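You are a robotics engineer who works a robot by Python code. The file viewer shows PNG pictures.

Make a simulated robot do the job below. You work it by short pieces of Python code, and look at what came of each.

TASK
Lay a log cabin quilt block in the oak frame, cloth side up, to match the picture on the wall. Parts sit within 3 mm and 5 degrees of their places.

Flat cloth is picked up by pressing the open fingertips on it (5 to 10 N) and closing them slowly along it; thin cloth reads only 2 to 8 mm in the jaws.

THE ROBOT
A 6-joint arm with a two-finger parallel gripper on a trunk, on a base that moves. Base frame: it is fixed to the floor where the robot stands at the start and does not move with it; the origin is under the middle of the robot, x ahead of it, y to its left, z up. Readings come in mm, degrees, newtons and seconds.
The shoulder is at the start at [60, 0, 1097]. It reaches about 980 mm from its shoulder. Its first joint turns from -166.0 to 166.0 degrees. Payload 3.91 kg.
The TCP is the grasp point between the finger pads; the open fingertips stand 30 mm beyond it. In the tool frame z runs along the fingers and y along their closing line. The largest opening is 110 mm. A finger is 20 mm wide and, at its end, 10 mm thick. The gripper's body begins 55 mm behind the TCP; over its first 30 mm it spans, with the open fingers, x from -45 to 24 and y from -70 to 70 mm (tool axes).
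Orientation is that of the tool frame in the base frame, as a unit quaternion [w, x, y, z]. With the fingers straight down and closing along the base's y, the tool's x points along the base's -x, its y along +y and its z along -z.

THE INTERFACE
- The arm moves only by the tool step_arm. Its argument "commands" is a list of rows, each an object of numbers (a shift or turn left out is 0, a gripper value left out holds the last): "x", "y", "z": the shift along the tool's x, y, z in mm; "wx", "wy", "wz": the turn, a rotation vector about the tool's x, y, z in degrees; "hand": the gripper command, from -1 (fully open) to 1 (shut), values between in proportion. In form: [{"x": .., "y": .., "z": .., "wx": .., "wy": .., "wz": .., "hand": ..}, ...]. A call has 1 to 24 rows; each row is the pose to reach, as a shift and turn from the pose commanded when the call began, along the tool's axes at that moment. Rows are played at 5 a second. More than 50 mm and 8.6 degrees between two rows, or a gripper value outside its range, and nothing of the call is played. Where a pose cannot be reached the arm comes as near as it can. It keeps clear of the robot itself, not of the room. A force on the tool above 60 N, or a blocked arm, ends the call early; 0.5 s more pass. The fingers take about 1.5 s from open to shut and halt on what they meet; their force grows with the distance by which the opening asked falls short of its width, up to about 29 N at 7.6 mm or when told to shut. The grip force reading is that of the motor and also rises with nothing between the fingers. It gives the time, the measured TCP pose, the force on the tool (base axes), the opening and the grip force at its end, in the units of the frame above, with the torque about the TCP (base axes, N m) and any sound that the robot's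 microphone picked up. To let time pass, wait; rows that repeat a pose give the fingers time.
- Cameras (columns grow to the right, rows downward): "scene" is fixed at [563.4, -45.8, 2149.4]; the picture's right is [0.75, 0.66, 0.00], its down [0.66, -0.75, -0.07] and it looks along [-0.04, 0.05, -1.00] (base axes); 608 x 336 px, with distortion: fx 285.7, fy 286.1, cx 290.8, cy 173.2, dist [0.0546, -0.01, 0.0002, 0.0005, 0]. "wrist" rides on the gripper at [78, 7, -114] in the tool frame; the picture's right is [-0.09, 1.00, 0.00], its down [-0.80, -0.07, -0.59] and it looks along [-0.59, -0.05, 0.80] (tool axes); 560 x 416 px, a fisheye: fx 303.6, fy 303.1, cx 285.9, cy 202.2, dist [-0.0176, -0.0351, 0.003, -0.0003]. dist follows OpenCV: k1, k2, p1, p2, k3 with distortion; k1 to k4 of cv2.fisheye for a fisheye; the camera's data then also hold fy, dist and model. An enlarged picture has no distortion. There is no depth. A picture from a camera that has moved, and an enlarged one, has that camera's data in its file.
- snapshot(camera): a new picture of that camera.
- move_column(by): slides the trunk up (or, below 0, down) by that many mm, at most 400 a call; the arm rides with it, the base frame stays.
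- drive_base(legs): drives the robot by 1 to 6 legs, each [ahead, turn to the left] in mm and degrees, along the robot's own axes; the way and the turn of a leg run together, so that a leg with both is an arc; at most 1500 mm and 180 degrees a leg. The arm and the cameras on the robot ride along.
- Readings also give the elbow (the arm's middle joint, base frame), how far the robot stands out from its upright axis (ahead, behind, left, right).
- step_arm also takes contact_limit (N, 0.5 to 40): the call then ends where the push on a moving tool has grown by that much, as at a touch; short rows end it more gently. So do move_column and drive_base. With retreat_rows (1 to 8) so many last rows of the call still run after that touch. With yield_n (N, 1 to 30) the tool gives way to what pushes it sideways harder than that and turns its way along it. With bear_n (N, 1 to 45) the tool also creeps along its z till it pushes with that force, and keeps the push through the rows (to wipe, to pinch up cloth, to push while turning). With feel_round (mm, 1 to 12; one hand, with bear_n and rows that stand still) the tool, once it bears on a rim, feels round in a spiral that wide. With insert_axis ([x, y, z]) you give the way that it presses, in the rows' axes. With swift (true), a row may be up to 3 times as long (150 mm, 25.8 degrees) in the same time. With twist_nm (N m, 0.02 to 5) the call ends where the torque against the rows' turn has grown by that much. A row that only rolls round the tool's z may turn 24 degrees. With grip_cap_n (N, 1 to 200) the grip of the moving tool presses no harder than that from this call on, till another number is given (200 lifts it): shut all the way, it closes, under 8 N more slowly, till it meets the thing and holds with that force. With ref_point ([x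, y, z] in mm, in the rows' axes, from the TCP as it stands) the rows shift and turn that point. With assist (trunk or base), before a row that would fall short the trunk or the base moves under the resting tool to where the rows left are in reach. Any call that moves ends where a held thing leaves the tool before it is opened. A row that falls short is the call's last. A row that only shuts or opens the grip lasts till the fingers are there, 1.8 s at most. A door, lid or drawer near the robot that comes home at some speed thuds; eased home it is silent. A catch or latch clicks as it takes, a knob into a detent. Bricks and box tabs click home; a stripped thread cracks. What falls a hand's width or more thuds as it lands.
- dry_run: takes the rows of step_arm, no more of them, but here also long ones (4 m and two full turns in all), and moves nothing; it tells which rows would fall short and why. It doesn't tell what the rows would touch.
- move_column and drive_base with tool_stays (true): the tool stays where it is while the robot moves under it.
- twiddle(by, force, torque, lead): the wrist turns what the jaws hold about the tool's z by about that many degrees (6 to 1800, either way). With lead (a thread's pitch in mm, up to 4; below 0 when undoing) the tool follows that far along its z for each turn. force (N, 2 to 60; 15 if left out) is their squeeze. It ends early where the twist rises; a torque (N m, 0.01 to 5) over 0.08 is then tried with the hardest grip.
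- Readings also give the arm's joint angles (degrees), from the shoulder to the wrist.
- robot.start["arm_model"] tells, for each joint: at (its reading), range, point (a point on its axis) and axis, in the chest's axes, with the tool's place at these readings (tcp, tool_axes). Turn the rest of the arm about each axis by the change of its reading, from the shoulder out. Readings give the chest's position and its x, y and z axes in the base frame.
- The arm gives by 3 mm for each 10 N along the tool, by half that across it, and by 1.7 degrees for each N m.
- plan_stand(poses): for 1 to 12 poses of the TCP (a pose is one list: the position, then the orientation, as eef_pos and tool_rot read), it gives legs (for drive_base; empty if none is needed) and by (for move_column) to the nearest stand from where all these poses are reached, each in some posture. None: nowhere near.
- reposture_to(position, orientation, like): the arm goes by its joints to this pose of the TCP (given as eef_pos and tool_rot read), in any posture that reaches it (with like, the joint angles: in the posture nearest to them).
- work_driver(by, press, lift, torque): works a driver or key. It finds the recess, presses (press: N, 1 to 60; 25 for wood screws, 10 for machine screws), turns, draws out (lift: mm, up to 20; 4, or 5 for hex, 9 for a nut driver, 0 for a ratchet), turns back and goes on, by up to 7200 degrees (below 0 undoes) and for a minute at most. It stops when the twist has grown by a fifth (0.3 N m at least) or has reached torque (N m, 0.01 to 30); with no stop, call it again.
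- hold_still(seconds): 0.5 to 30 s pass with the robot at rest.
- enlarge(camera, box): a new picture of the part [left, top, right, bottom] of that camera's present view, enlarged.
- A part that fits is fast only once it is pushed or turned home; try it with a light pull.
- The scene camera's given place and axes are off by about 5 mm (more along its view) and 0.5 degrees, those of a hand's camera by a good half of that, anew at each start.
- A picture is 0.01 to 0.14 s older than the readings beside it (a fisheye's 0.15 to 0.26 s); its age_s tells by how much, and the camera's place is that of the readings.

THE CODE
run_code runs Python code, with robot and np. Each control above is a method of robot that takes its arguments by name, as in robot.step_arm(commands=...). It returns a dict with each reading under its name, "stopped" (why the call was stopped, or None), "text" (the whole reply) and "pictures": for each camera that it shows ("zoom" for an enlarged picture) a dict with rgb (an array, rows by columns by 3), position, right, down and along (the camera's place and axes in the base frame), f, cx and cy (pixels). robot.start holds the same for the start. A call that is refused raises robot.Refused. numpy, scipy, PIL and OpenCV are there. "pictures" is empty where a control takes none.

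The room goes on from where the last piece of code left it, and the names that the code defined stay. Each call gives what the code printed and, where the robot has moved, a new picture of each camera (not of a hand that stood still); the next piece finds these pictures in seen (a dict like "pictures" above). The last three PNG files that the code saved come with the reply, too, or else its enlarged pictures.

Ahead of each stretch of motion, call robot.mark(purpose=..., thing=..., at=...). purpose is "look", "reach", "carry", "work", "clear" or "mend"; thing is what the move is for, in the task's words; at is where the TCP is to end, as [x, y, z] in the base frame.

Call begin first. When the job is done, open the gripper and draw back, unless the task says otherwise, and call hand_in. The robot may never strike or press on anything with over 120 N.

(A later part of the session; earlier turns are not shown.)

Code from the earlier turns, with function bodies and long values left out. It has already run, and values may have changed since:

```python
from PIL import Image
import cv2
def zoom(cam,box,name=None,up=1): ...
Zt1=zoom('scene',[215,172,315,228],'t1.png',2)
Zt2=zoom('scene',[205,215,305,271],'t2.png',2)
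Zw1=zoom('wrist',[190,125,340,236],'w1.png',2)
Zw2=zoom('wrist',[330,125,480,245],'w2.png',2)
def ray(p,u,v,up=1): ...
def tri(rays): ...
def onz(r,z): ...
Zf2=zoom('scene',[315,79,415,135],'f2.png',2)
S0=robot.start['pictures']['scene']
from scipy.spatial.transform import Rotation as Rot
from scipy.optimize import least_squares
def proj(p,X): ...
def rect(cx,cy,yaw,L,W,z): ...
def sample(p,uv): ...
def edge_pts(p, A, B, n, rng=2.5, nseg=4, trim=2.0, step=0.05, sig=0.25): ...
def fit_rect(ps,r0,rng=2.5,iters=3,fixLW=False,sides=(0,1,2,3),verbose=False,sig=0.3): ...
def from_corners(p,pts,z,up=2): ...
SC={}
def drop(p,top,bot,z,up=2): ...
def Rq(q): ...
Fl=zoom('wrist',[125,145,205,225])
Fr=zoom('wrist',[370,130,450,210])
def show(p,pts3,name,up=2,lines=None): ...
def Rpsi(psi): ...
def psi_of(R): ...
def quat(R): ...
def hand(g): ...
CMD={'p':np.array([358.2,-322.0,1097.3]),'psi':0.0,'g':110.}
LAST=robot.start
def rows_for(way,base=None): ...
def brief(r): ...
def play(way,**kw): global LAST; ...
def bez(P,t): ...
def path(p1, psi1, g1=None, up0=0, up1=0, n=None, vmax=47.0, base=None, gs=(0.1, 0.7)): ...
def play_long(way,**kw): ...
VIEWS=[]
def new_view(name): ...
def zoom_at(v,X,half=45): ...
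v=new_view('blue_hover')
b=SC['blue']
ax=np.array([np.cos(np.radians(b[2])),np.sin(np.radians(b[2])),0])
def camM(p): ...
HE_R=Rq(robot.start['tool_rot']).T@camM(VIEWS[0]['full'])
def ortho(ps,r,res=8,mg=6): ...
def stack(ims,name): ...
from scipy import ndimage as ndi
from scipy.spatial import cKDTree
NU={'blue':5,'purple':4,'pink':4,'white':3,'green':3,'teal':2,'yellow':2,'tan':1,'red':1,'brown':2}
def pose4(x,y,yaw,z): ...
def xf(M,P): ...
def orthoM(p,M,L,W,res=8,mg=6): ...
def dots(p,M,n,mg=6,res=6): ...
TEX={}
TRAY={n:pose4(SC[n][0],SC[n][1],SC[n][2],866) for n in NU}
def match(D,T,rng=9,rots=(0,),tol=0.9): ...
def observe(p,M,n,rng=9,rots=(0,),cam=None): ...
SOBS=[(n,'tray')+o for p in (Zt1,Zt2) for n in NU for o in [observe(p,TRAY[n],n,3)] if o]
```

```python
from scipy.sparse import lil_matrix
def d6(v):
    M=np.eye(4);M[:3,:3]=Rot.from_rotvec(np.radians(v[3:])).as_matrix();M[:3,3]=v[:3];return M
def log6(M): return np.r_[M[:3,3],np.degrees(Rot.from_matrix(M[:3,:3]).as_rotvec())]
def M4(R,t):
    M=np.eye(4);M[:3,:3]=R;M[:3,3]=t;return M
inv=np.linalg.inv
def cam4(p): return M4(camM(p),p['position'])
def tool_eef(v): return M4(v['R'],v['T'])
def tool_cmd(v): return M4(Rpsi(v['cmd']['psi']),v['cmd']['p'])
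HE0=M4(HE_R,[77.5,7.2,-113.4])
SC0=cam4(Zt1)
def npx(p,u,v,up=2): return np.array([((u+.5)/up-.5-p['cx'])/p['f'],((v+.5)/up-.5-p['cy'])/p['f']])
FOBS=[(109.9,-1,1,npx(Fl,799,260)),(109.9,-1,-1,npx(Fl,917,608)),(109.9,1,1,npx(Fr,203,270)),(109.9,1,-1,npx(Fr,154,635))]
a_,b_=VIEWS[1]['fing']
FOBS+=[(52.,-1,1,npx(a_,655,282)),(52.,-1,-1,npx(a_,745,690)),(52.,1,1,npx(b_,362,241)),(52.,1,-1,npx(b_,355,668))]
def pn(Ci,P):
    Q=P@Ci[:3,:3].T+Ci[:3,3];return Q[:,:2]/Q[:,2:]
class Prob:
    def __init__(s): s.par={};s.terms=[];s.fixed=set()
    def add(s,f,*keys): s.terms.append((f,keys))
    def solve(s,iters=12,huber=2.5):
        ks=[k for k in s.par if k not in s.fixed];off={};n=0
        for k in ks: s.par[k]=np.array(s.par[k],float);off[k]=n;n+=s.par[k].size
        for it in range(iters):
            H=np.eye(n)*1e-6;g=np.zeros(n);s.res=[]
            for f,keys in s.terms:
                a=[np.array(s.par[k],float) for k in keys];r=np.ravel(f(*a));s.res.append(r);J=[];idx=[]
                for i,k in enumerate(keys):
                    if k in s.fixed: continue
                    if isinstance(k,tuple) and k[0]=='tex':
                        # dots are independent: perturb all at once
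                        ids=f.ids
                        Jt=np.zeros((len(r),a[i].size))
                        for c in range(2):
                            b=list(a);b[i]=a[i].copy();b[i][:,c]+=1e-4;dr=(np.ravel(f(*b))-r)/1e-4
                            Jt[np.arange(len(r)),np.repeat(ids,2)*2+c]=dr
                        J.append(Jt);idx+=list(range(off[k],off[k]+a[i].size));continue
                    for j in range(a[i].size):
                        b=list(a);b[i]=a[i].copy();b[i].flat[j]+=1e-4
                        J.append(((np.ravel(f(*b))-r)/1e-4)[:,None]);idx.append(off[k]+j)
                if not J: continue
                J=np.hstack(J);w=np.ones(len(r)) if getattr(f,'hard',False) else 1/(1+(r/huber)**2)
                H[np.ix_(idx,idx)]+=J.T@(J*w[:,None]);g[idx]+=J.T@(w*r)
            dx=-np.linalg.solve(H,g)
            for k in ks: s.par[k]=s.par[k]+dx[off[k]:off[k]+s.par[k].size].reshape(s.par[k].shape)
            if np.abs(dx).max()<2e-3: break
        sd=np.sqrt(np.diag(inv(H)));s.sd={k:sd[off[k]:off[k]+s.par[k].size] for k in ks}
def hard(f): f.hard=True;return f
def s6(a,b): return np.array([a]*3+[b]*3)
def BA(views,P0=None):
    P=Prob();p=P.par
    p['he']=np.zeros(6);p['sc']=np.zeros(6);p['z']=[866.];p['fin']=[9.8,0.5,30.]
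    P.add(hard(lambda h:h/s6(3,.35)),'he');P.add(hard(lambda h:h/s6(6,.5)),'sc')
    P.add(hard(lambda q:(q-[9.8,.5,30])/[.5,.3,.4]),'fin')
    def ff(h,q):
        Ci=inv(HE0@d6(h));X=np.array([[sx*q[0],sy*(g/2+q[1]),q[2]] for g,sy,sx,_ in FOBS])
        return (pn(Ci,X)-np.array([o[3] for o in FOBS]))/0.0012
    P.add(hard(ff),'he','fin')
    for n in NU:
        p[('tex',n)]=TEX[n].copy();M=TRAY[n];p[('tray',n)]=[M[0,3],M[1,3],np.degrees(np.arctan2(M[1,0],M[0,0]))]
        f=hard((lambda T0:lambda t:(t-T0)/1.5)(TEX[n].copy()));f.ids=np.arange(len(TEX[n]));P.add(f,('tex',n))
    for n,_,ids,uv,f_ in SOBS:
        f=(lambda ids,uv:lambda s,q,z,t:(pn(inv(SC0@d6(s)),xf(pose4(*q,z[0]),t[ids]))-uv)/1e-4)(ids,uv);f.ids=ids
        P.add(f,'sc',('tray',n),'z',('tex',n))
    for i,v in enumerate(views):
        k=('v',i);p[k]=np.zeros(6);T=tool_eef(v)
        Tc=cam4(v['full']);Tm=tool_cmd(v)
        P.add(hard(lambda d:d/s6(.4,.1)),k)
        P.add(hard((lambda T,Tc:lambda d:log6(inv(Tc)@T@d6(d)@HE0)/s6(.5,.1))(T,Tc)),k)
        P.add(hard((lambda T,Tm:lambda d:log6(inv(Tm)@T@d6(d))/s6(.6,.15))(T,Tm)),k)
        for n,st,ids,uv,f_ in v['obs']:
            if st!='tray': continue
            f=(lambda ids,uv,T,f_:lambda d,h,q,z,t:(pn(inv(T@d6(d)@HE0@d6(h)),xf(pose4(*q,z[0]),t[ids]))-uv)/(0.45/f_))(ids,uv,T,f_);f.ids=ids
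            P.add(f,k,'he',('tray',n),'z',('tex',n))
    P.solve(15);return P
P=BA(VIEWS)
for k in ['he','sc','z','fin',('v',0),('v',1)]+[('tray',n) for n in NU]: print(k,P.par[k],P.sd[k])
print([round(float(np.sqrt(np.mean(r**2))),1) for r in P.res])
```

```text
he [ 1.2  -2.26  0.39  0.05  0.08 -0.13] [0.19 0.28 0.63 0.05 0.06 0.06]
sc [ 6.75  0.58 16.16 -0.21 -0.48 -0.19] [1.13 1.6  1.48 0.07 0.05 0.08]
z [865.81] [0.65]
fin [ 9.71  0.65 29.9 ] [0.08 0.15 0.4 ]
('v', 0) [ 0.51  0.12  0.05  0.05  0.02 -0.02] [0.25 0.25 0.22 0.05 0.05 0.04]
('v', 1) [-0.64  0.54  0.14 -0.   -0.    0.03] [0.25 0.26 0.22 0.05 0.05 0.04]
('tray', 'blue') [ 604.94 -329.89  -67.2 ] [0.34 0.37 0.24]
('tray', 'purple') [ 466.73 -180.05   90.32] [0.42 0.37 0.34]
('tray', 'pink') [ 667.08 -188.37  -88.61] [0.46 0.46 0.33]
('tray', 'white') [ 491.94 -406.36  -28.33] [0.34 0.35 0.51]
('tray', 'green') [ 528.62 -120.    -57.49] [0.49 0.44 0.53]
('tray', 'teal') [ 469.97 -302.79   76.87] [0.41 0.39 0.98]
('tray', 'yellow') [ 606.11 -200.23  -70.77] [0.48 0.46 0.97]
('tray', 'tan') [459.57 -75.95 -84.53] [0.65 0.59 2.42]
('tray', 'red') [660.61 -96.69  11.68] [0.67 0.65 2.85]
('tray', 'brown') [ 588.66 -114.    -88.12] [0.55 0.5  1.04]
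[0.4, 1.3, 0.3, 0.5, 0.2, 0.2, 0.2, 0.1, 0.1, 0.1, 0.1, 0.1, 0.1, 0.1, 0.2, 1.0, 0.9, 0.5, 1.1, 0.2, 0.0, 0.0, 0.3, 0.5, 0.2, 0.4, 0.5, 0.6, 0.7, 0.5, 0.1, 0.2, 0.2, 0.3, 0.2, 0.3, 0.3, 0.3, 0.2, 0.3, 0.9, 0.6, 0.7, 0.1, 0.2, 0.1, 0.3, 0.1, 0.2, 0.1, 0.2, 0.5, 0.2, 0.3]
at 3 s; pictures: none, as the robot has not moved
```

```python
def withcam(p,C):
    q=dict(p);q.update(position=C[:3,3],right=C[:3,0],down=C[:3,1],along=C[:3,2]);return q
def adopt(P,views):
    global HE,SCC,ZT
    HE=HE0@d6(P.par['he']);SCC=SC0@d6(P.par['sc']);ZT=float(P.par['z'][0])
    for n in NU:
        TEX[n]=P.par[('tex',n)].copy();TRAY[n]=pose4(*P.par[('tray',n)],ZT)
    for i,v in enumerate(views):
        v['tool']=tool_eef(v)@d6(P.par[('v',i)]);v['cam']=v['tool']@HE
adopt(P,VIEWS)
def vimgs(v): return [withcam(p,v['cam']) for p in v['imgs']]
def yawM(M): return np.degrees(np.arctan2(M[1,0],M[0,0]))
for n in NU:
    M=TRAY[n];r0=[M[0,3],M[1,3],yawM(M),NU[n]*30-.8,29.2,ZT]
    r,e,k=fit_rect([withcam(Zt1,SCC),withcam(Zt2,SCC)],r0,rng=1.0,sig=0.4);print(n,'scene',np.array(r),round(e,2),k)
    for vv in VIEWS:
        ps=[withcam(p,vv['cam']) for p in vv['imgs'] if observe(p,M,n,2,cam=vv['cam'])]
        if ps and (n in('white','teal') or (n,vv['name']) in[('blue','blue_hover'),('tan','start')]):
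            r,e,k=fit_rect(ps,r0,rng=1.0,sig=0.15);print('    ',vv['name'],np.array(r),round(e,2),k)
c0=VIEWS[0]['cam']
print('thick',drop(withcam(Zw1,c0),(326,358),(335,327),ZT),drop(withcam(Zw1,c0),(718,342),(720,313),ZT),drop(withcam(Zw2,c0),(725,309),(703,285),ZT))
for z in (870,876,882):
    pf=withcam(Zf2,SCC);r0=from_corners(pf,[(600,41),(893,317),(616,603),(323,324)],z);print(np.array(r0))
def box(M,n,th=12,g=0.8):
    L=NU[n]*30-g;W=30-g;c=np.array([[-L/2,-W/2],[L/2,-W/2],[L/2,W/2],[-L/2,W/2]])
    return [xf(M,c),xf(M,np.c_[c,-th*np.ones(4)])]
show(vimgs(VIEWS[1])[0],None,'a.png',2,box(TRAY['white'],'white'))
show(vimgs(VIEWS[0])[1],None,'b.png',2,box(TRAY['teal'],'teal'))
```

```text
blue scene [ 604.97 -329.87  -67.21  149.59   28.79  865.81] 0.09 30
     blue_hover [ 604.99 -329.66  -67.34  149.85   29.35  865.81] 0.05 59
purple scene [ 466.71 -180.09   90.28  118.65   28.68  865.81] 0.05 24
pink scene [ 667.1  -188.38  -88.7   119.54   29.44  865.81] 0.06 31
white scene [ 491.94 -406.37  -28.32   89.8    29.37  865.81] 0.04 20
     start [ 491.27 -406.44  -28.48   89.77   29.68  865.81] 0.02 20
     blue_hover [ 492.36 -405.96  -28.51   89.38   29.58  865.81] 0.03 20
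green scene [ 528.66 -120.04  -57.52   88.93   29.12  865.81] 0.1 20
teal scene [ 469.89 -302.79   76.82   59.29   28.88  865.81] 0.05 25
     start [ 469.23 -303.12   76.65   59.21   29.44  865.81] 0.02 14
     blue_hover [ 470.4  -302.74   76.74   59.3    29.33  865.81] 0.03 14
yellow scene [ 606.18 -200.15  -70.83   59.51   29.47  865.81] 0.07 22
tan scene [459.59 -75.93 -84.56  29.54  29.45 865.81] 0.02 12
     start [459.08 -76.88 -84.19  29.3   29.29 865.81] 0.05 12
red scene [660.62 -96.7   11.67  29.33  28.99 865.81] 0.09 17
brown scene [ 588.7  -113.9   -88.53   60.55   28.93  865.81] 0.1 16
thick 12.157587757967917 11.588934516182803 11.399855357699494
[556.42 454.59  -3.07 151.62 151.37 870.  ]
[556.47 452.24  -3.07 150.9  150.65 876.  ]
[556.53 449.89  -3.07 150.18 149.93 882.  ]
at 3 s; pictures: a.png, b.png
```

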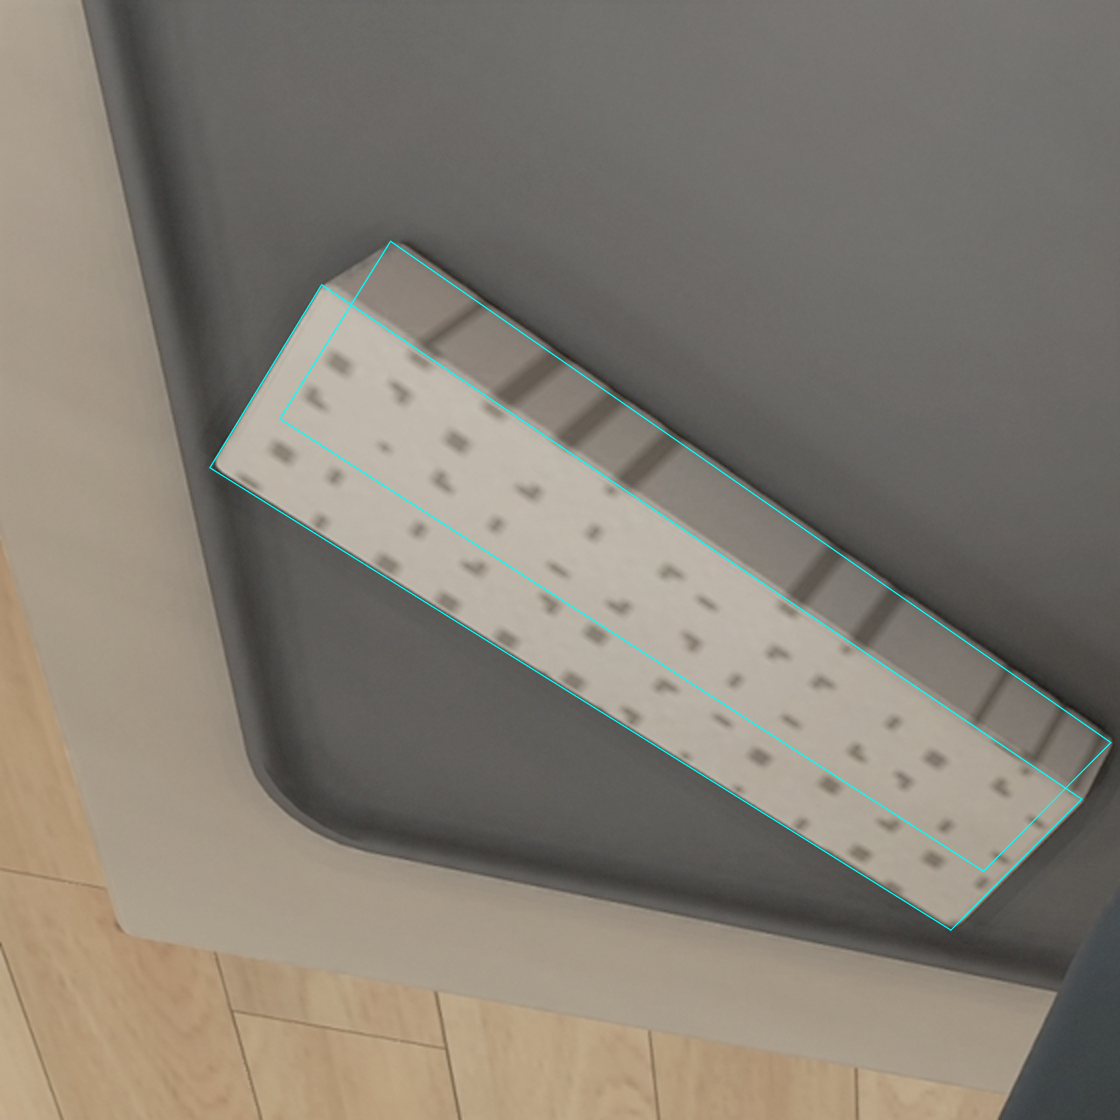

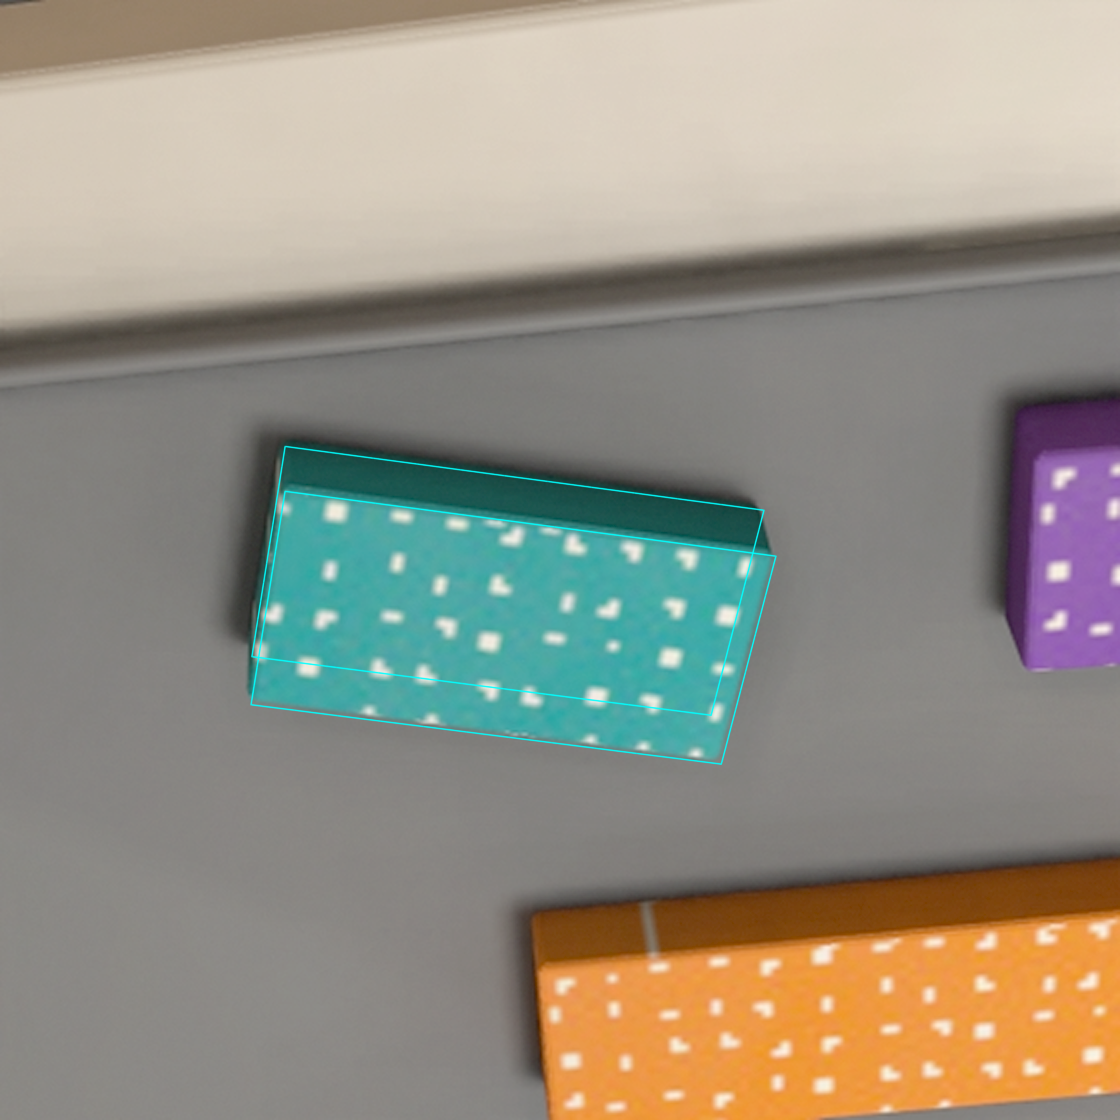

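```python
def line(p1,psi1,g1=None,fr=(0.2,0.55,0.85,1.0),base=None):
    base=base or CMD;p1=np.array(p1,float);way=[]
    for f in fr:
        fl=min(1,f*1.35)
        p=base['p']+(p1-base['p'])*np.array([fl,fl,f])
        way.append((p,base['psi']+(psi1-base['psi'])*fl,None if g1 is None else base['g']+(g1-base['g'])*f))
    return way
def wrap(a,m=360): return (a+m/2)%m-m/2
v=VIEWS[1];Tt=v['tool'];print(Tt[:3,3],psi_of(Tt[:3,:3]))
off=CMD['p']-Tt[:3,3];offpsi=CMD['psi']-psi_of(Tt[:3,:3]);print(off,offpsi)
tg=np.array([604.98,-329.75,ZT+25])
r=play(line(tg+off,-67.3+offpsi,44))
v=new_view('blue_low')
for t in(-60,-25,10): zoom_at(v,np.array([605,-330,866])+ax*t,55)
v['obs']=[]
for p in v['imgs']:
    for n in NU:
        o=observe(p,TRAY[n],n,3,cam=tool_eef(v)@HE)
        if o: v['obs'].append((n,'tray')+o)
P=BA(VIEWS);adopt(P,VIEWS)
for k in ['he','z','fin',('v',2),('tray','blue')]: print(k,P.par[k],P.sd[k])
print('piece in tool',(inv(v['tool'])@TRAY['blue'])[:3,3],v['tool'][:3,3])
```

```text
[ 604.75 -328.09  949.76] -67.43700953722609
[-0.75  0.09  0.24] 0.037009537226083467
t 4.0 pos [604.8, -329.8, 898.1] psi -67.57 tilt [-0.19 -0.29] F [-0.2, 0.6, 14.7] gap 44.7 grip 0.1 stop None | cmd [ 604.23 -329.66  891.05] -67.26
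he [ 1.17 -2.27  0.76  0.06  0.09 -0.13] [0.19 0.28 0.63 0.05 0.06 0.06]
z [866.1] [0.65]
fin [ 9.69  0.55 29.88] [0.08 0.15 0.4 ]
('v', 2) [ 0.09  0.25  1.55 -0.01  0.11 -0.04] [0.28 0.28 0.28 0.06 0.06 0.06]
('tray', 'blue') [ 604.67 -329.9   -67.2 ] [0.34 0.37 0.24]
piece in tool [-0.09 -0.25 30.45] [ 604.99 -329.63  896.55]
at 4 s; pictures: scene, wrist, 044_zoom.png, 045_zoom.png, 046_zoom.png
```

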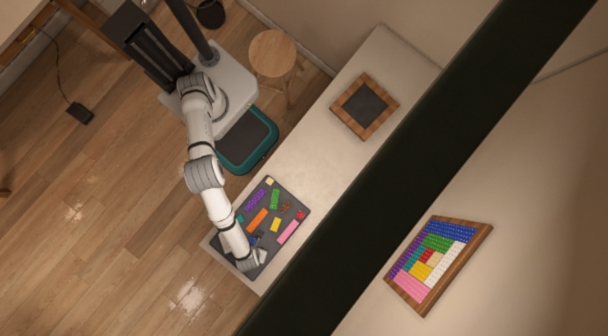

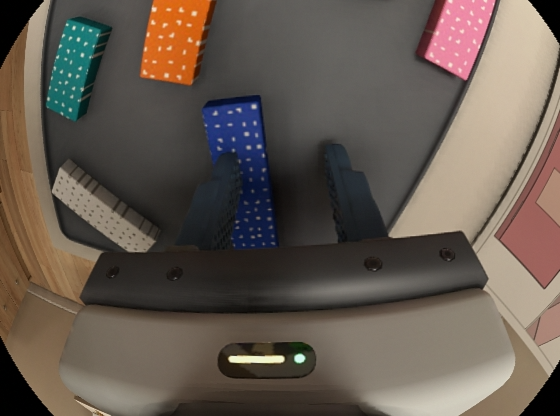

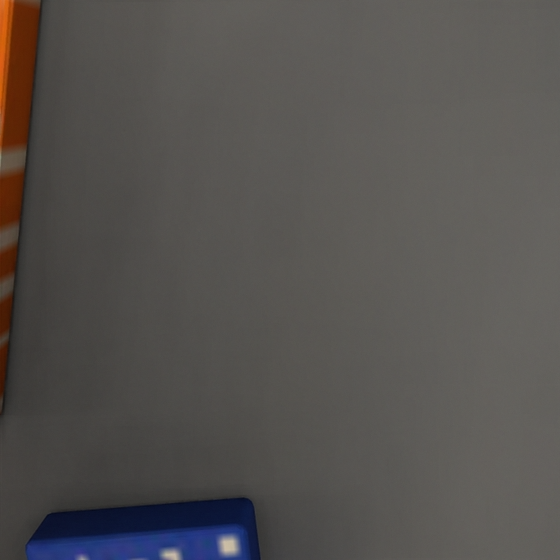

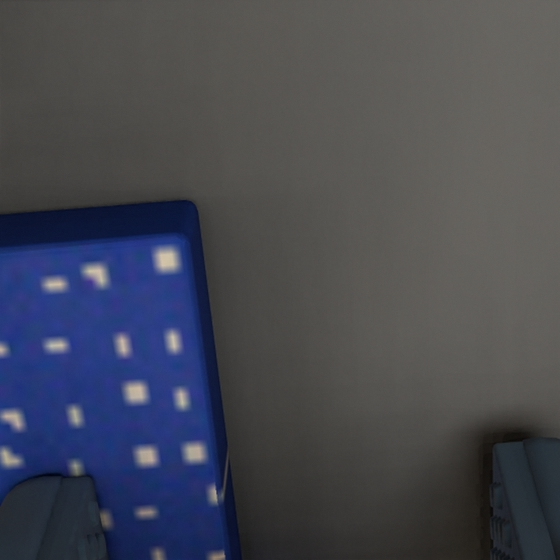

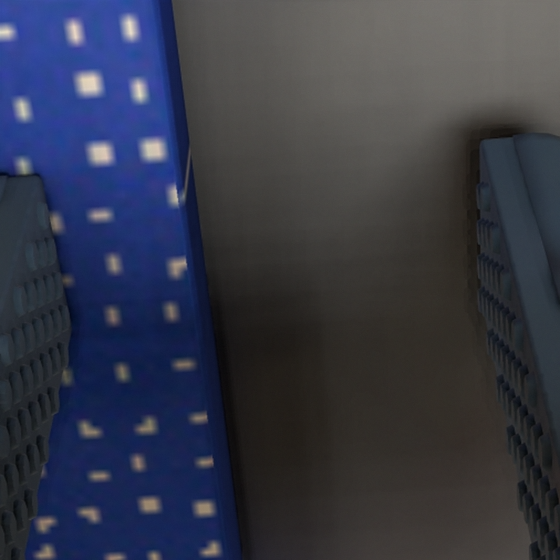

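```python
print(LAST['text'])
print([(o[0],len(o[2])) for o in v['obs']])
A1=zoom('scene',[215,172,315,228]);A2=zoom('scene',[205,215,305,271]);Af=zoom('scene',[315,79,415,135])
Image.fromarray(np.vstack([np.hstack([Zt1['rgb'],A1['rgb']]),np.hstack([Zt2['rgb'],A2['rgb']]),np.hstack([Zf2['rgb'],Af['rgb']])])).save('cmp.png')
f=withcam(v['full'],tool_eef(v)@HE)
show(f,None,'a.png',2,[box(TRAY[n],n)[0] for n in ['blue','white','teal','pink']])
Image.fromarray(np.hstack([S0['rgb'][:,:400],robot.snapshot(camera='scene')['pictures']['scene']['rgb'][:,:400]])).resize((1600,672),Image.LANCZOS).save('b.png')
```

```text
time_s: 4.0
eef_pos: [604.8, -329.8, 898.1]
tool_rot: [0.0, 0.556, 0.831, -0.003]
contact_force: [-0.2, 0.6, 14.7]
torque: [-0.07, 0.42, -0.05]
finger_gap: 44.7
grip_force: 0.1
joint angles: [31.1, 51.3, 0.0, 80.1, -0.4, 48.8, 36.7]
elbow: [346.9, -169.2, 1320.5]
joints allow a turn about the tool's z of: [130.0, -200.0]
trunk travel left (down, up): [-522.0, 88.0]
robot x, y, heading: [0.2, 2.0, -0.0]
stands out: [667.0, 260.0, 263.0, 385.0]
chest position: [-0.6, 1.4, 1097.1]
chest axes: [[1.0, 0.0, 0.0009], [0.0, 1.0, -0.0007], [-0.0009, 0.0007, 1.0]]
[]
5.96 times; it has an f, cx and cy of its own (333, 608, 3) 1703.7 456.9 7.2
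6.00 times; it has an f, cx and cy of its own (333, 608, 3) 1713.8 517.3 -249.1
5.97 times; it has an f, cx and cy of its own (333, 608, 3) 1706.2 -134.6 558.1
at 4 s; pictures: cmp.png, a.png, b.png
```

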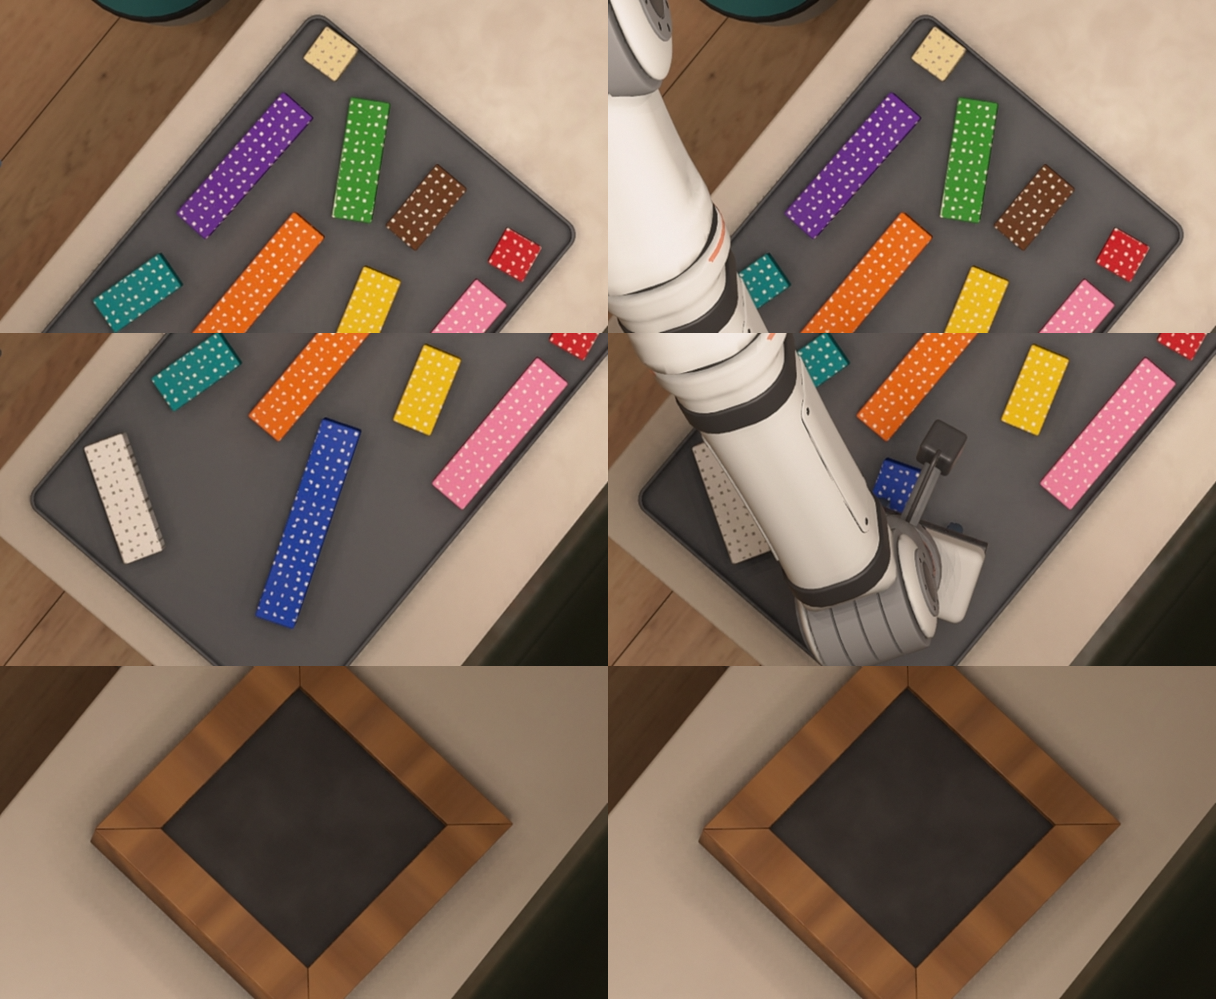

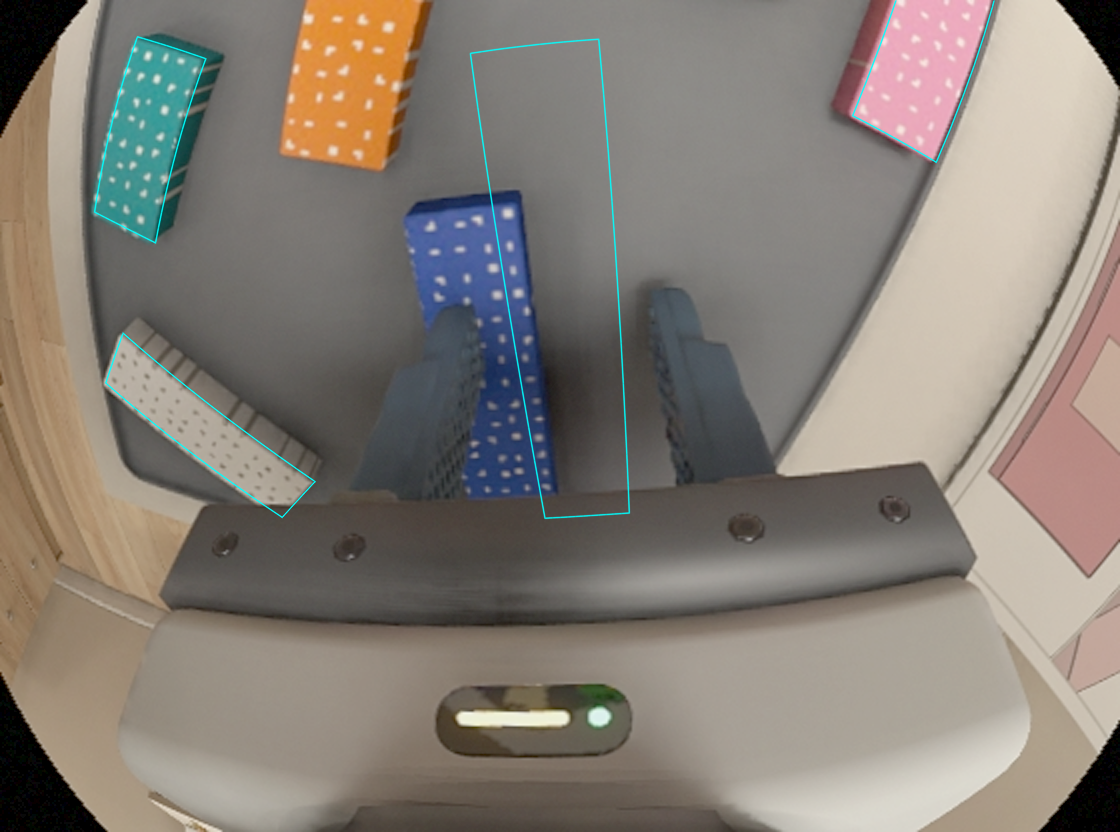

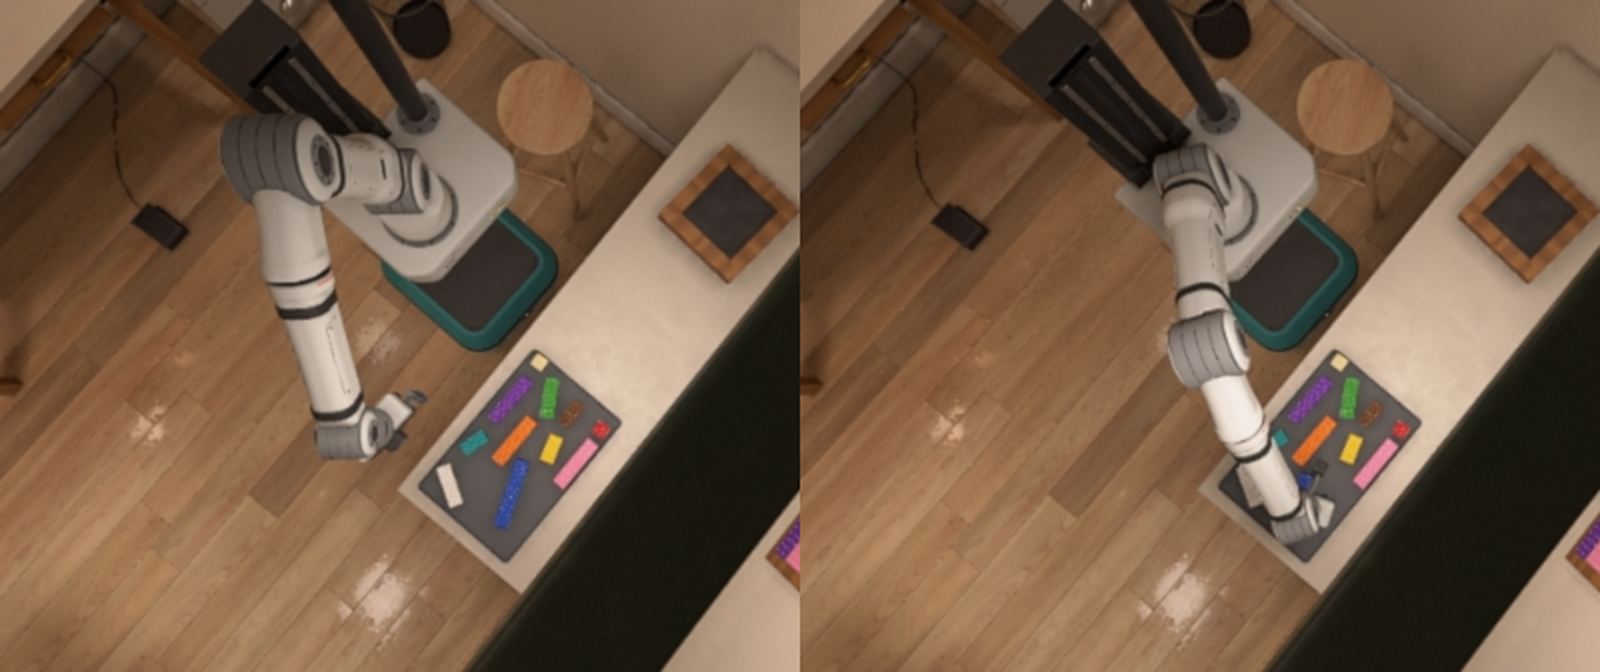

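```python
v['imgs']=[]
for bx in [[30,0,130,125],[40,145,170,255],[400,0,510,90],[190,85,290,185],[205,160,305,255]]:
    v['imgs'].append(robot.enlarge(camera='wrist',box=bx)['pictures']['zoom'])
cam=tool_eef(v)@HE
f=withcam(v['full'],cam)
A=onz(ray(f,407,217,2),ZT);B=onz(ray(f,518,203,2),ZT);C=onz(ray(f,548,490,2),ZT)
d=(C-B)/np.linalg.norm(C-B);cen=(A+B)/2+d*74.75;print(cen,np.degrees(np.arctan2(d[1],d[0])))
BL2=pose4(cen[0],cen[1],np.degrees(np.arctan2(d[1],d[0])),ZT)
v['obs']=[]
for p in v['imgs']:
    for n in NU:
        o=observe(p,BL2 if n=='blue' else TRAY[n],n,4,cam=cam)
        if o: v['obs'].append((n,'tray2' if n=='blue' else 'tray')+o)
print([(o[0],len(o[2])) for o in v['obs']])
v['cmd_ok']=False
import inspect
def BA(views):
    P=Prob();p=P.par
    p['he']=log6(inv(HE0)@HE);p['sc']=log6(inv(SC0)@SCC);p['z']=[ZT];p['fin']=[9.8,0.5,30.]
    P.add(hard(lambda h:h/s6(3,.35)),'he');P.add(hard(lambda h:h/np.array([6,6,15,.5,.5,.5])),'sc')
    P.add(hard(lambda q:(q-[9.8,.5,30])/[.5,.3,1.0]),'fin')
    def ff(h,q):
        Ci=inv(HE0@d6(h));X=np.array([[sx*q[0],sy*(g/2+q[1]),q[2]] for g,sy,sx,_ in FOBS])
        return (pn(Ci,X)-np.array([o[3] for o in FOBS]))/0.0012
    P.add(hard(ff),'he','fin')
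    p[('tray2','blue')]=[BL2[0,3],BL2[1,3],yawM(BL2)]
    for n in NU:
        p[('tex',n)]=TEX[n].copy();M=TRAY[n];p[('tray',n)]=[M[0,3],M[1,3],yawM(M)]
        f=hard((lambda T0:lambda t:(t-T0)/1.5)(TEX[n].copy()));f.ids=np.arange(len(TEX[n]));P.add(f,('tex',n))
    for n,_,ids,uv,f_ in SOBS:
        f=(lambda ids,uv:lambda s,q,z,t:(pn(inv(SC0@d6(s)),xf(pose4(*q,z[0]),t[ids]))-uv)/1e-4)(ids,uv);f.ids=ids
        P.add(f,'sc',('tray',n),'z',('tex',n))
    for i,v in enumerate(views):
        k=('v',i);p[k]=np.zeros(6);T=tool_eef(v)
        Tc=cam4(v['full']);Tm=tool_cmd(v)
        P.add(hard(lambda d:d/s6(.4,.1)),k)
        P.add(hard((lambda T,Tc:lambda d:log6(inv(Tc)@T@d6(d)@HE0)/s6(.5,.1))(T,Tc)),k)
        if v.get('cmd_ok',True): P.add(hard((lambda T,Tm:lambda d:log6(inv(Tm)@T@d6(d))/s6(.6,.15))(T,Tm)),k)
        for n,st,ids,uv,f_ in v['obs']:
            if not st.startswith('tray'): continue
            f=(lambda ids,uv,T,f_:lambda d,h,q,z,t:(pn(inv(T@d6(d)@HE0@d6(h)),xf(pose4(*q,z[0]),t[ids]))-uv)/(0.45/f_))(ids,uv,T,f_);f.ids=ids
            P.add(f,k,'he',(st,n),'z',('tex',n))
    P.solve(15);return P
P=BA(VIEWS);adopt(P,VIEWS)
for k in ['he','sc','z','fin',('v',0),('v',1),('v',2),('tray2','blue')]: print(k,P.par[k],P.sd[k])
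BL2=pose4(*P.par[('tray2','blue')],ZT)
print('piece in tool',(inv(v['tool'])@BL2)[:3,3],v['tool'][:3,3])
print('top plane under left finger in tool z',(v['tool']@[0,-25,0,1])[2]-ZT)
print([round(float(np.sqrt(np.mean(r**2))),1) for r in P.res])
```

```text
[ 596.62 -375.73  866.1 ] -69.36573064214885
[('purple', 13), ('teal', 26), ('white', 44), ('pink', 26), ('blue', 19), ('blue', 25)]
he [ 0.89 -2.1   1.    0.09  0.17 -0.1 ] [0.17 0.58 0.91 0.04 0.06 0.06]
sc [ 6.16  1.97 20.44 -0.19 -0.5  -0.19] [1.07 1.46 1.65 0.06 0.04 0.07]
z [866.61] [1.05]
fin [ 9.66  0.45 29.68] [0.08 0.15 0.95]
('v', 0) [ 0.06  0.02  0.2   0.13 -0.01  0.01] [0.25 0.25 0.21 0.04 0.04 0.04]
('v', 1) [-0.48  0.18 -0.32  0.09 -0.03  0.05] [0.19 0.2  0.17 0.04 0.04 0.04]
('v', 2) [ 0.07  0.43  0.46 -0.14  0.11 -0.02] [0.19 0.2  0.19 0.04 0.04 0.04]
('tray2', 'blue') [ 598.05 -374.6   -67.82] [0.29 0.33 0.24]
piece in tool [-38.85 -23.7   31.14] [ 605.17 -329.58  897.64]
top plane under left finger in tool z 31.086789575932357
[0.4, 0.8, 0.3, 0.4, 0.0, 0.0, 0.0, 0.0, 0.0, 0.0, 0.0, 0.0, 0.0, 0.0, 0.2, 1.0, 0.9, 0.4, 1.1, 0.2, 0.0, 0.0, 0.3, 0.5, 0.2, 0.5, 0.5, 0.6, 0.7, 0.5, 0.1, 0.2, 0.2, 0.3, 0.1, 0.3, 0.3, 0.3, 0.2, 0.4, 0.8, 0.5, 0.4, 0.1, 0.2, 0.2, 0.3, 0.2, 0.1, 0.1, 0.2, 0.5, 0.2, 0.3, 1.0, 1.1, 0.1, 0.1, 0.1, 0.1, 1.1, 0.5]
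at 4 s; pictures: 054_zoom.png, 055_zoom.png, 056_zoom.png
```

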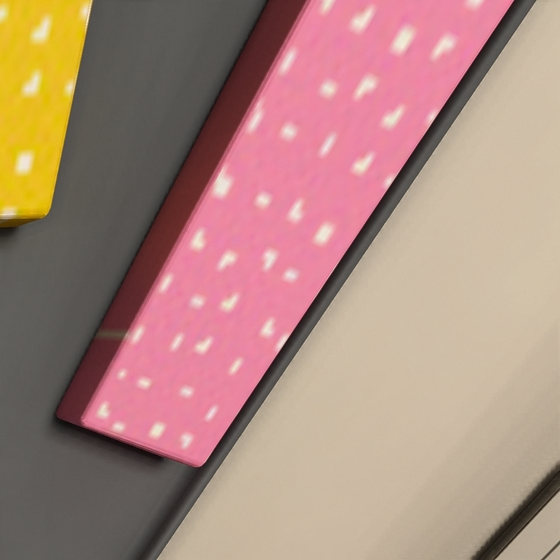

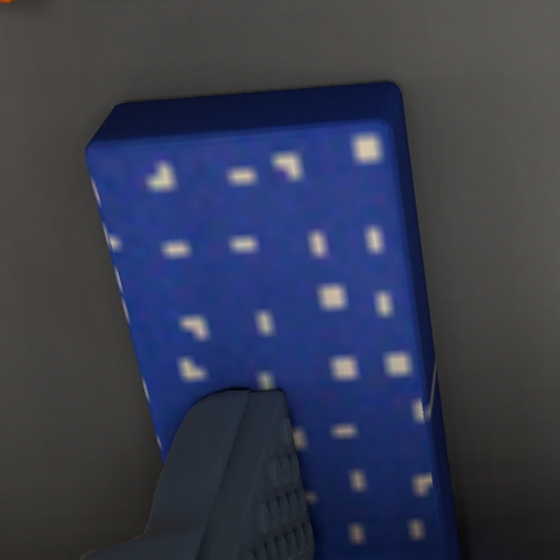

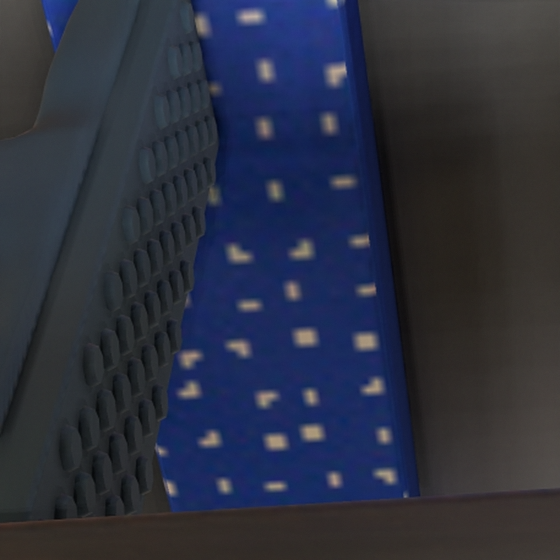

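```python
TIP=31.1
print(VIEWS[1]['cmd']['p']-VIEWS[1]['tool'][:3,3])
TRAY0=dict(TRAY);TRAY['blue']=BL2
robot.mark(purpose='mend',thing='blue strip',at=[598,-374.6,892])
p0=CMD['p'].copy();tg=np.array([597.6,-374.5,910.])
way=[(p0+[0,0,9],CMD['psi'],46),(p0+[0,0,19],CMD['psi'],48),(p0*0.7+tg*0.3+[0,0,19],-67.4,50),(np.r_[(p0*0.25+tg*0.75)[:2],915],-67.7,50),(tg,-67.8,50)]
r=play(way)
def locate(v,n,M,rng=5,rots=(0,),planar=True):
    # pose of piece n from this view's enlargements; camera from the readings
    cam=v['cam'];obs=[]
    for p in v['imgs']:
        o=observe(p,M,n,rng,rots,cam=cam)
        if o: obs.append(o)
    if not obs: return None,0,0
    ids=np.concatenate([o[0] for o in obs]);uv=np.vstack([o[1] for o in obs]);f_=np.concatenate([np.full(len(o[0]),min(o[2],1500)) for o in obs])
    Ci=inv(cam)
    def mk(q): return M@d6([q[0],q[1],q[2],0,0,q[3]] if planar else q)
    def res(q):
        r=((pn(Ci,xf(mk(q),TEX[n][ids]))-uv)*f_[:,None]/0.45).ravel()
        return r if planar else np.r_[r,q[3:5]/2.0]
    s=least_squares(res,np.zeros(4 if planar else 6),loss='soft_l1')
    return mk(s.x),len(ids),float(np.sqrt(np.mean(s.fun**2)))
def fuse(v,use_cmd=True):
    T=tool_eef(v);a=log6(inv(T)@cam4(v['full'])@inv(HE0));c=log6(inv(T)@tool_cmd(v))
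    w0,w1,w2=1/s6(.4,.1)**2,1/s6(.5,.1)**2,(1/s6(.6,.15)**2)*use_cmd
    v['tool']=T@d6((a*w1+c*w2)/(w0+w1+w2));v['cam']=v['tool']@HE
def look(name,use_cmd=True):
    v=new_view(name);fuse(v,use_cmd);v['full_c']=withcam(v['full'],v['cam']);return v
def zat(v,X,half=50):
    u,w_=proj(v['full_c'],np.array(X,float))[0]
    u=int(np.clip(u,half,560-half));w_=int(np.clip(w_,half,416-half))
    p=robot.enlarge(camera='wrist',box=[u-half,w_-half,u+half,w_+half])['pictures']['zoom']
    v['imgs'].append(p);return p
def zpiece(v,M,n):
    L=NU[n]*30
    for t in ([0] if L<=30 else np.linspace(-L/2+18,L/2-18,max(2,int(L/37)))): zat(v,xf(M,[t,0])[0])
def desc(M): 
    return 'xyz %s yaw %.2f tilt %s'%(M[:3,3],yawM(M),np.degrees(M[:2,2]))
v=look('blue_hover2');zpiece(v,BL2,'blue')
M,k,e=locate(v,'blue',BL2);print(desc(M),k,e,v['tool'][:3,3],psi_of(v['tool'][:3,:3]))
```

```text
[-0.35  0.08 -0.22]
t 5.5 pos [597.9, -374.7, 910.2] psi -67.83 tilt [0.03 0.25] F [-0.9, -0.2, 0.1] gap 49.5 grip 0.0 stop None | cmd [ 597.6 -374.5  910. ] -67.8
xyz [ 598.25 -374.82  867.2 ] yaw -67.79 tilt [0. 0.] 109 0.3111922349491627 [ 598.2  -374.42  910.02] -67.87947749812363
at 6 s; pictures: scene, wrist, 060_zoom.png, 061_zoom.png, 062_zoom.png
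```

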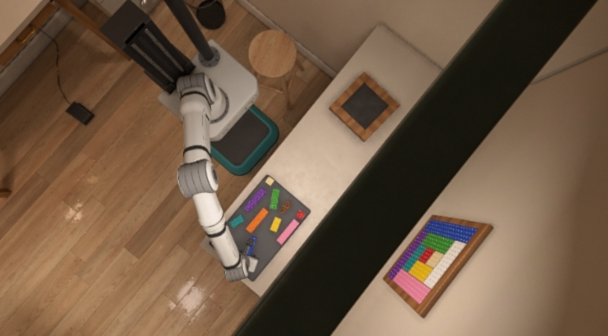

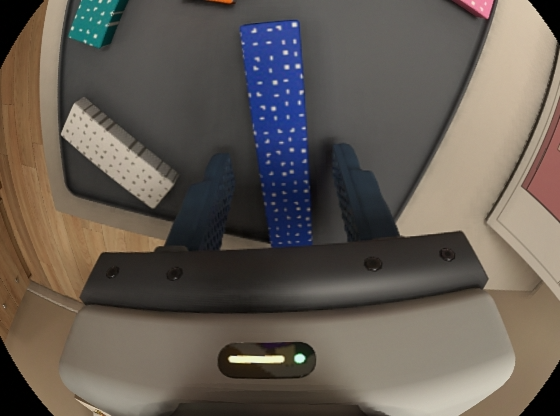

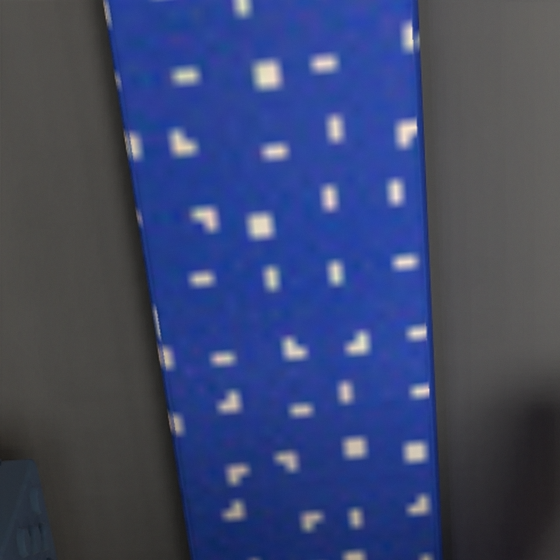

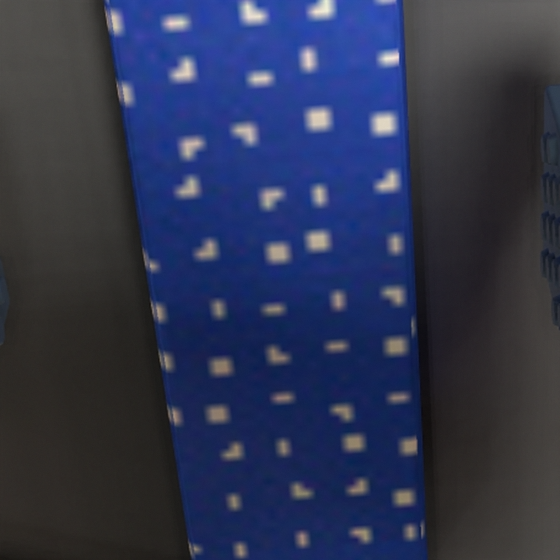

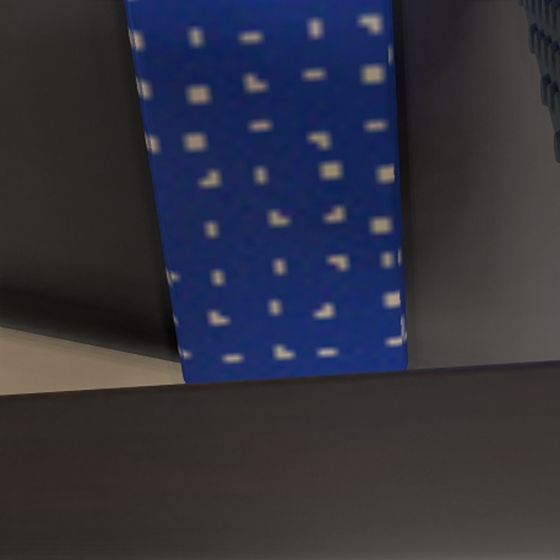

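```python
def grasp(v,M,dpsi=0,depth=5.5,gopen=40,gclose=25.5,along=0):
    Tt=v['tool'];cur=psi_of(Tt[:3,:3])
    dp=wrap(yawM(M)+dpsi-cur,180 if M is not None and not getattr(grasp,'sq',False) else 90)
    tg=xf(M,[along,0])[0]+[0,0,TIP-depth]
    way=line(CMD['p']+tg-Tt[:3,3],CMD['psi']+dp,gopen,fr=(0.35,0.75,1.0))
    r=play(way,contact_limit=5)
    if r['stopped']: return r
    return play([(CMD['p'],CMD['psi'],gclose)])
robot.mark(purpose='reach',thing='blue strip',at=[598.2,-374.8,892.8])
r=grasp(v,M)
v=look('blue_grip');zpiece(v,M,'blue')
M2,k,e=locate(v,'blue',M,planar=False);print(desc(M2),k,e,'in tool',desc(inv(v['tool'])@M2))
```

```text
t 6.7 pos [598.5, -376.1, 893.3] psi -67.83 tilt [0.03 0.25] F [0.1, -0.4, 0.0] gap 39.8 grip 0.0 stop None | cmd [ 597.64 -374.91  892.78] -67.71
t 7.7 pos [598.7, -376.1, 892.9] psi -67.83 tilt [0.03 0.25] F [-1.0, 0.3, -0.6] gap 28.9 grip 11.3 stop None | cmd [ 597.64 -374.91  892.78] -67.71
xyz [ 597.74 -374.89  867.5 ] yaw -67.73 tilt [-0.13  0.02] 93 0.6799940503126816 in tool xyz [ 0.42 -0.19 25.3 ] yaw 179.87 tilt [ 0.26 -0.08]
at 8 s; pictures: scene, wrist, 068_zoom.png, 069_zoom.png, 070_zoom.png
```

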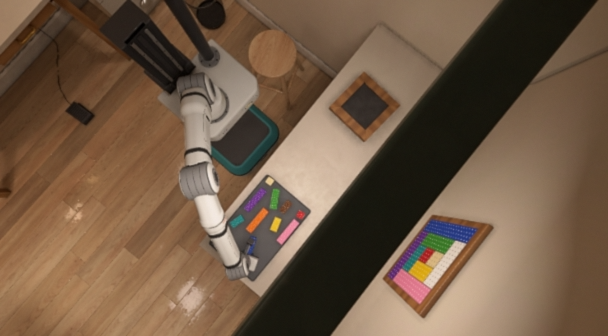

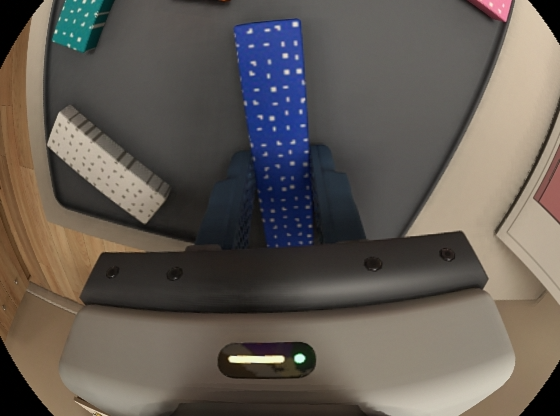

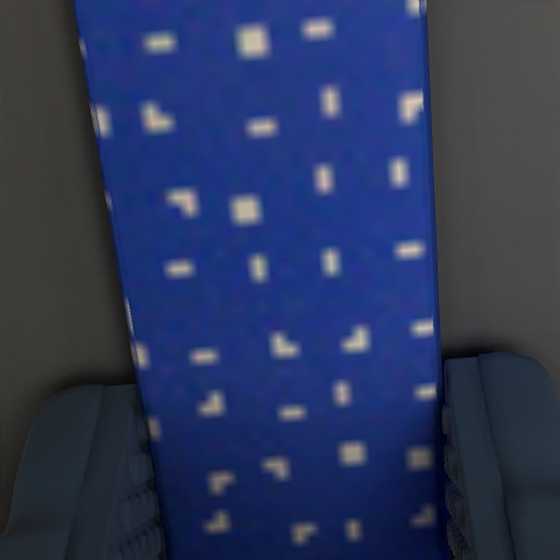

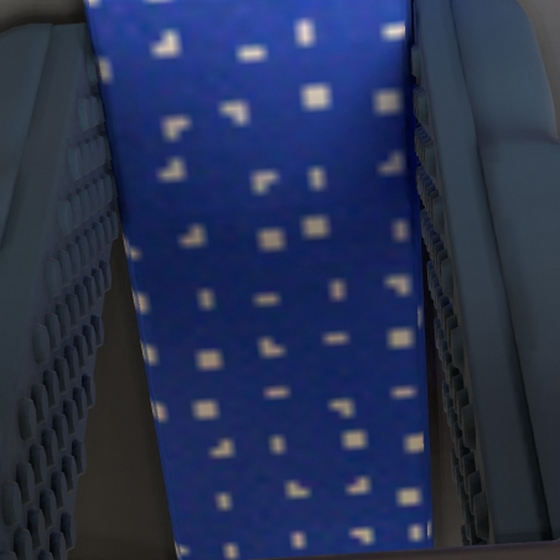

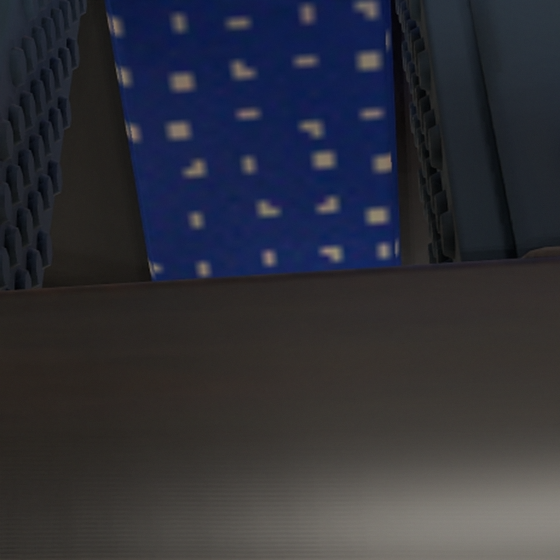

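```python
for z in (876,882):
    pf=withcam(Zf2,SCC);r0=from_corners(pf,[(600,41),(893,317),(616,603),(323,324)],z);print(np.array(r0))
FR=pose4(r0[0],r0[1],-3.07,882)
tg=xf(FR,[0,60.5])[0];tg[2]=940
wy=path(tg,-3.07,None,up0=65,up1=18,vmax=49);print(len(wy),tg)
print(np.array([np.r_[w[0],w[1]] for w in wy])[[0,1,2,3,4,-4,-3,-2,-1]])
print(robot.dry_run(commands=rows_for(wy[:24]))['text'])
robot.mark(purpose='carry',thing='blue strip',at=[float(tg[0]),float(tg[1]),902])
r=play_long(wy)
v=look('blue_place_hover')
```

```text
[556.16 449.25  -3.08 150.38 150.12 876.  ]
[556.22 446.9   -3.08 149.66 149.4  882.  ]
21 [559.46 507.31 940.  ]
[[ 597.6  -373.8   906.41  -67.63]
 [ 596.97 -359.25  935.71  -66.57]
 [ 595.07 -315.45  955.52  -63.36]
 [ 592.96 -266.71  957.8   -59.79]
 [ 590.85 -217.85  957.82  -56.21]
 [ 563.35  417.29  957.98   -9.67]
 [ 561.24  466.1   956.11   -6.09]
 [ 559.84  498.53  949.49   -3.71]
 [ 559.46  507.31  940.     -3.07]]
every row is in reach
t 12.5 pos [562.1, 506.5, 939.9] psi -2.86 tilt [ 0.11 -0.12] F [0.3, -0.2, -0.8] gap 28.9 grip 11.6 stop None | cmd [559.46 507.31 940.  ] -3.07
at 12 s; pictures: scene, wrist
```

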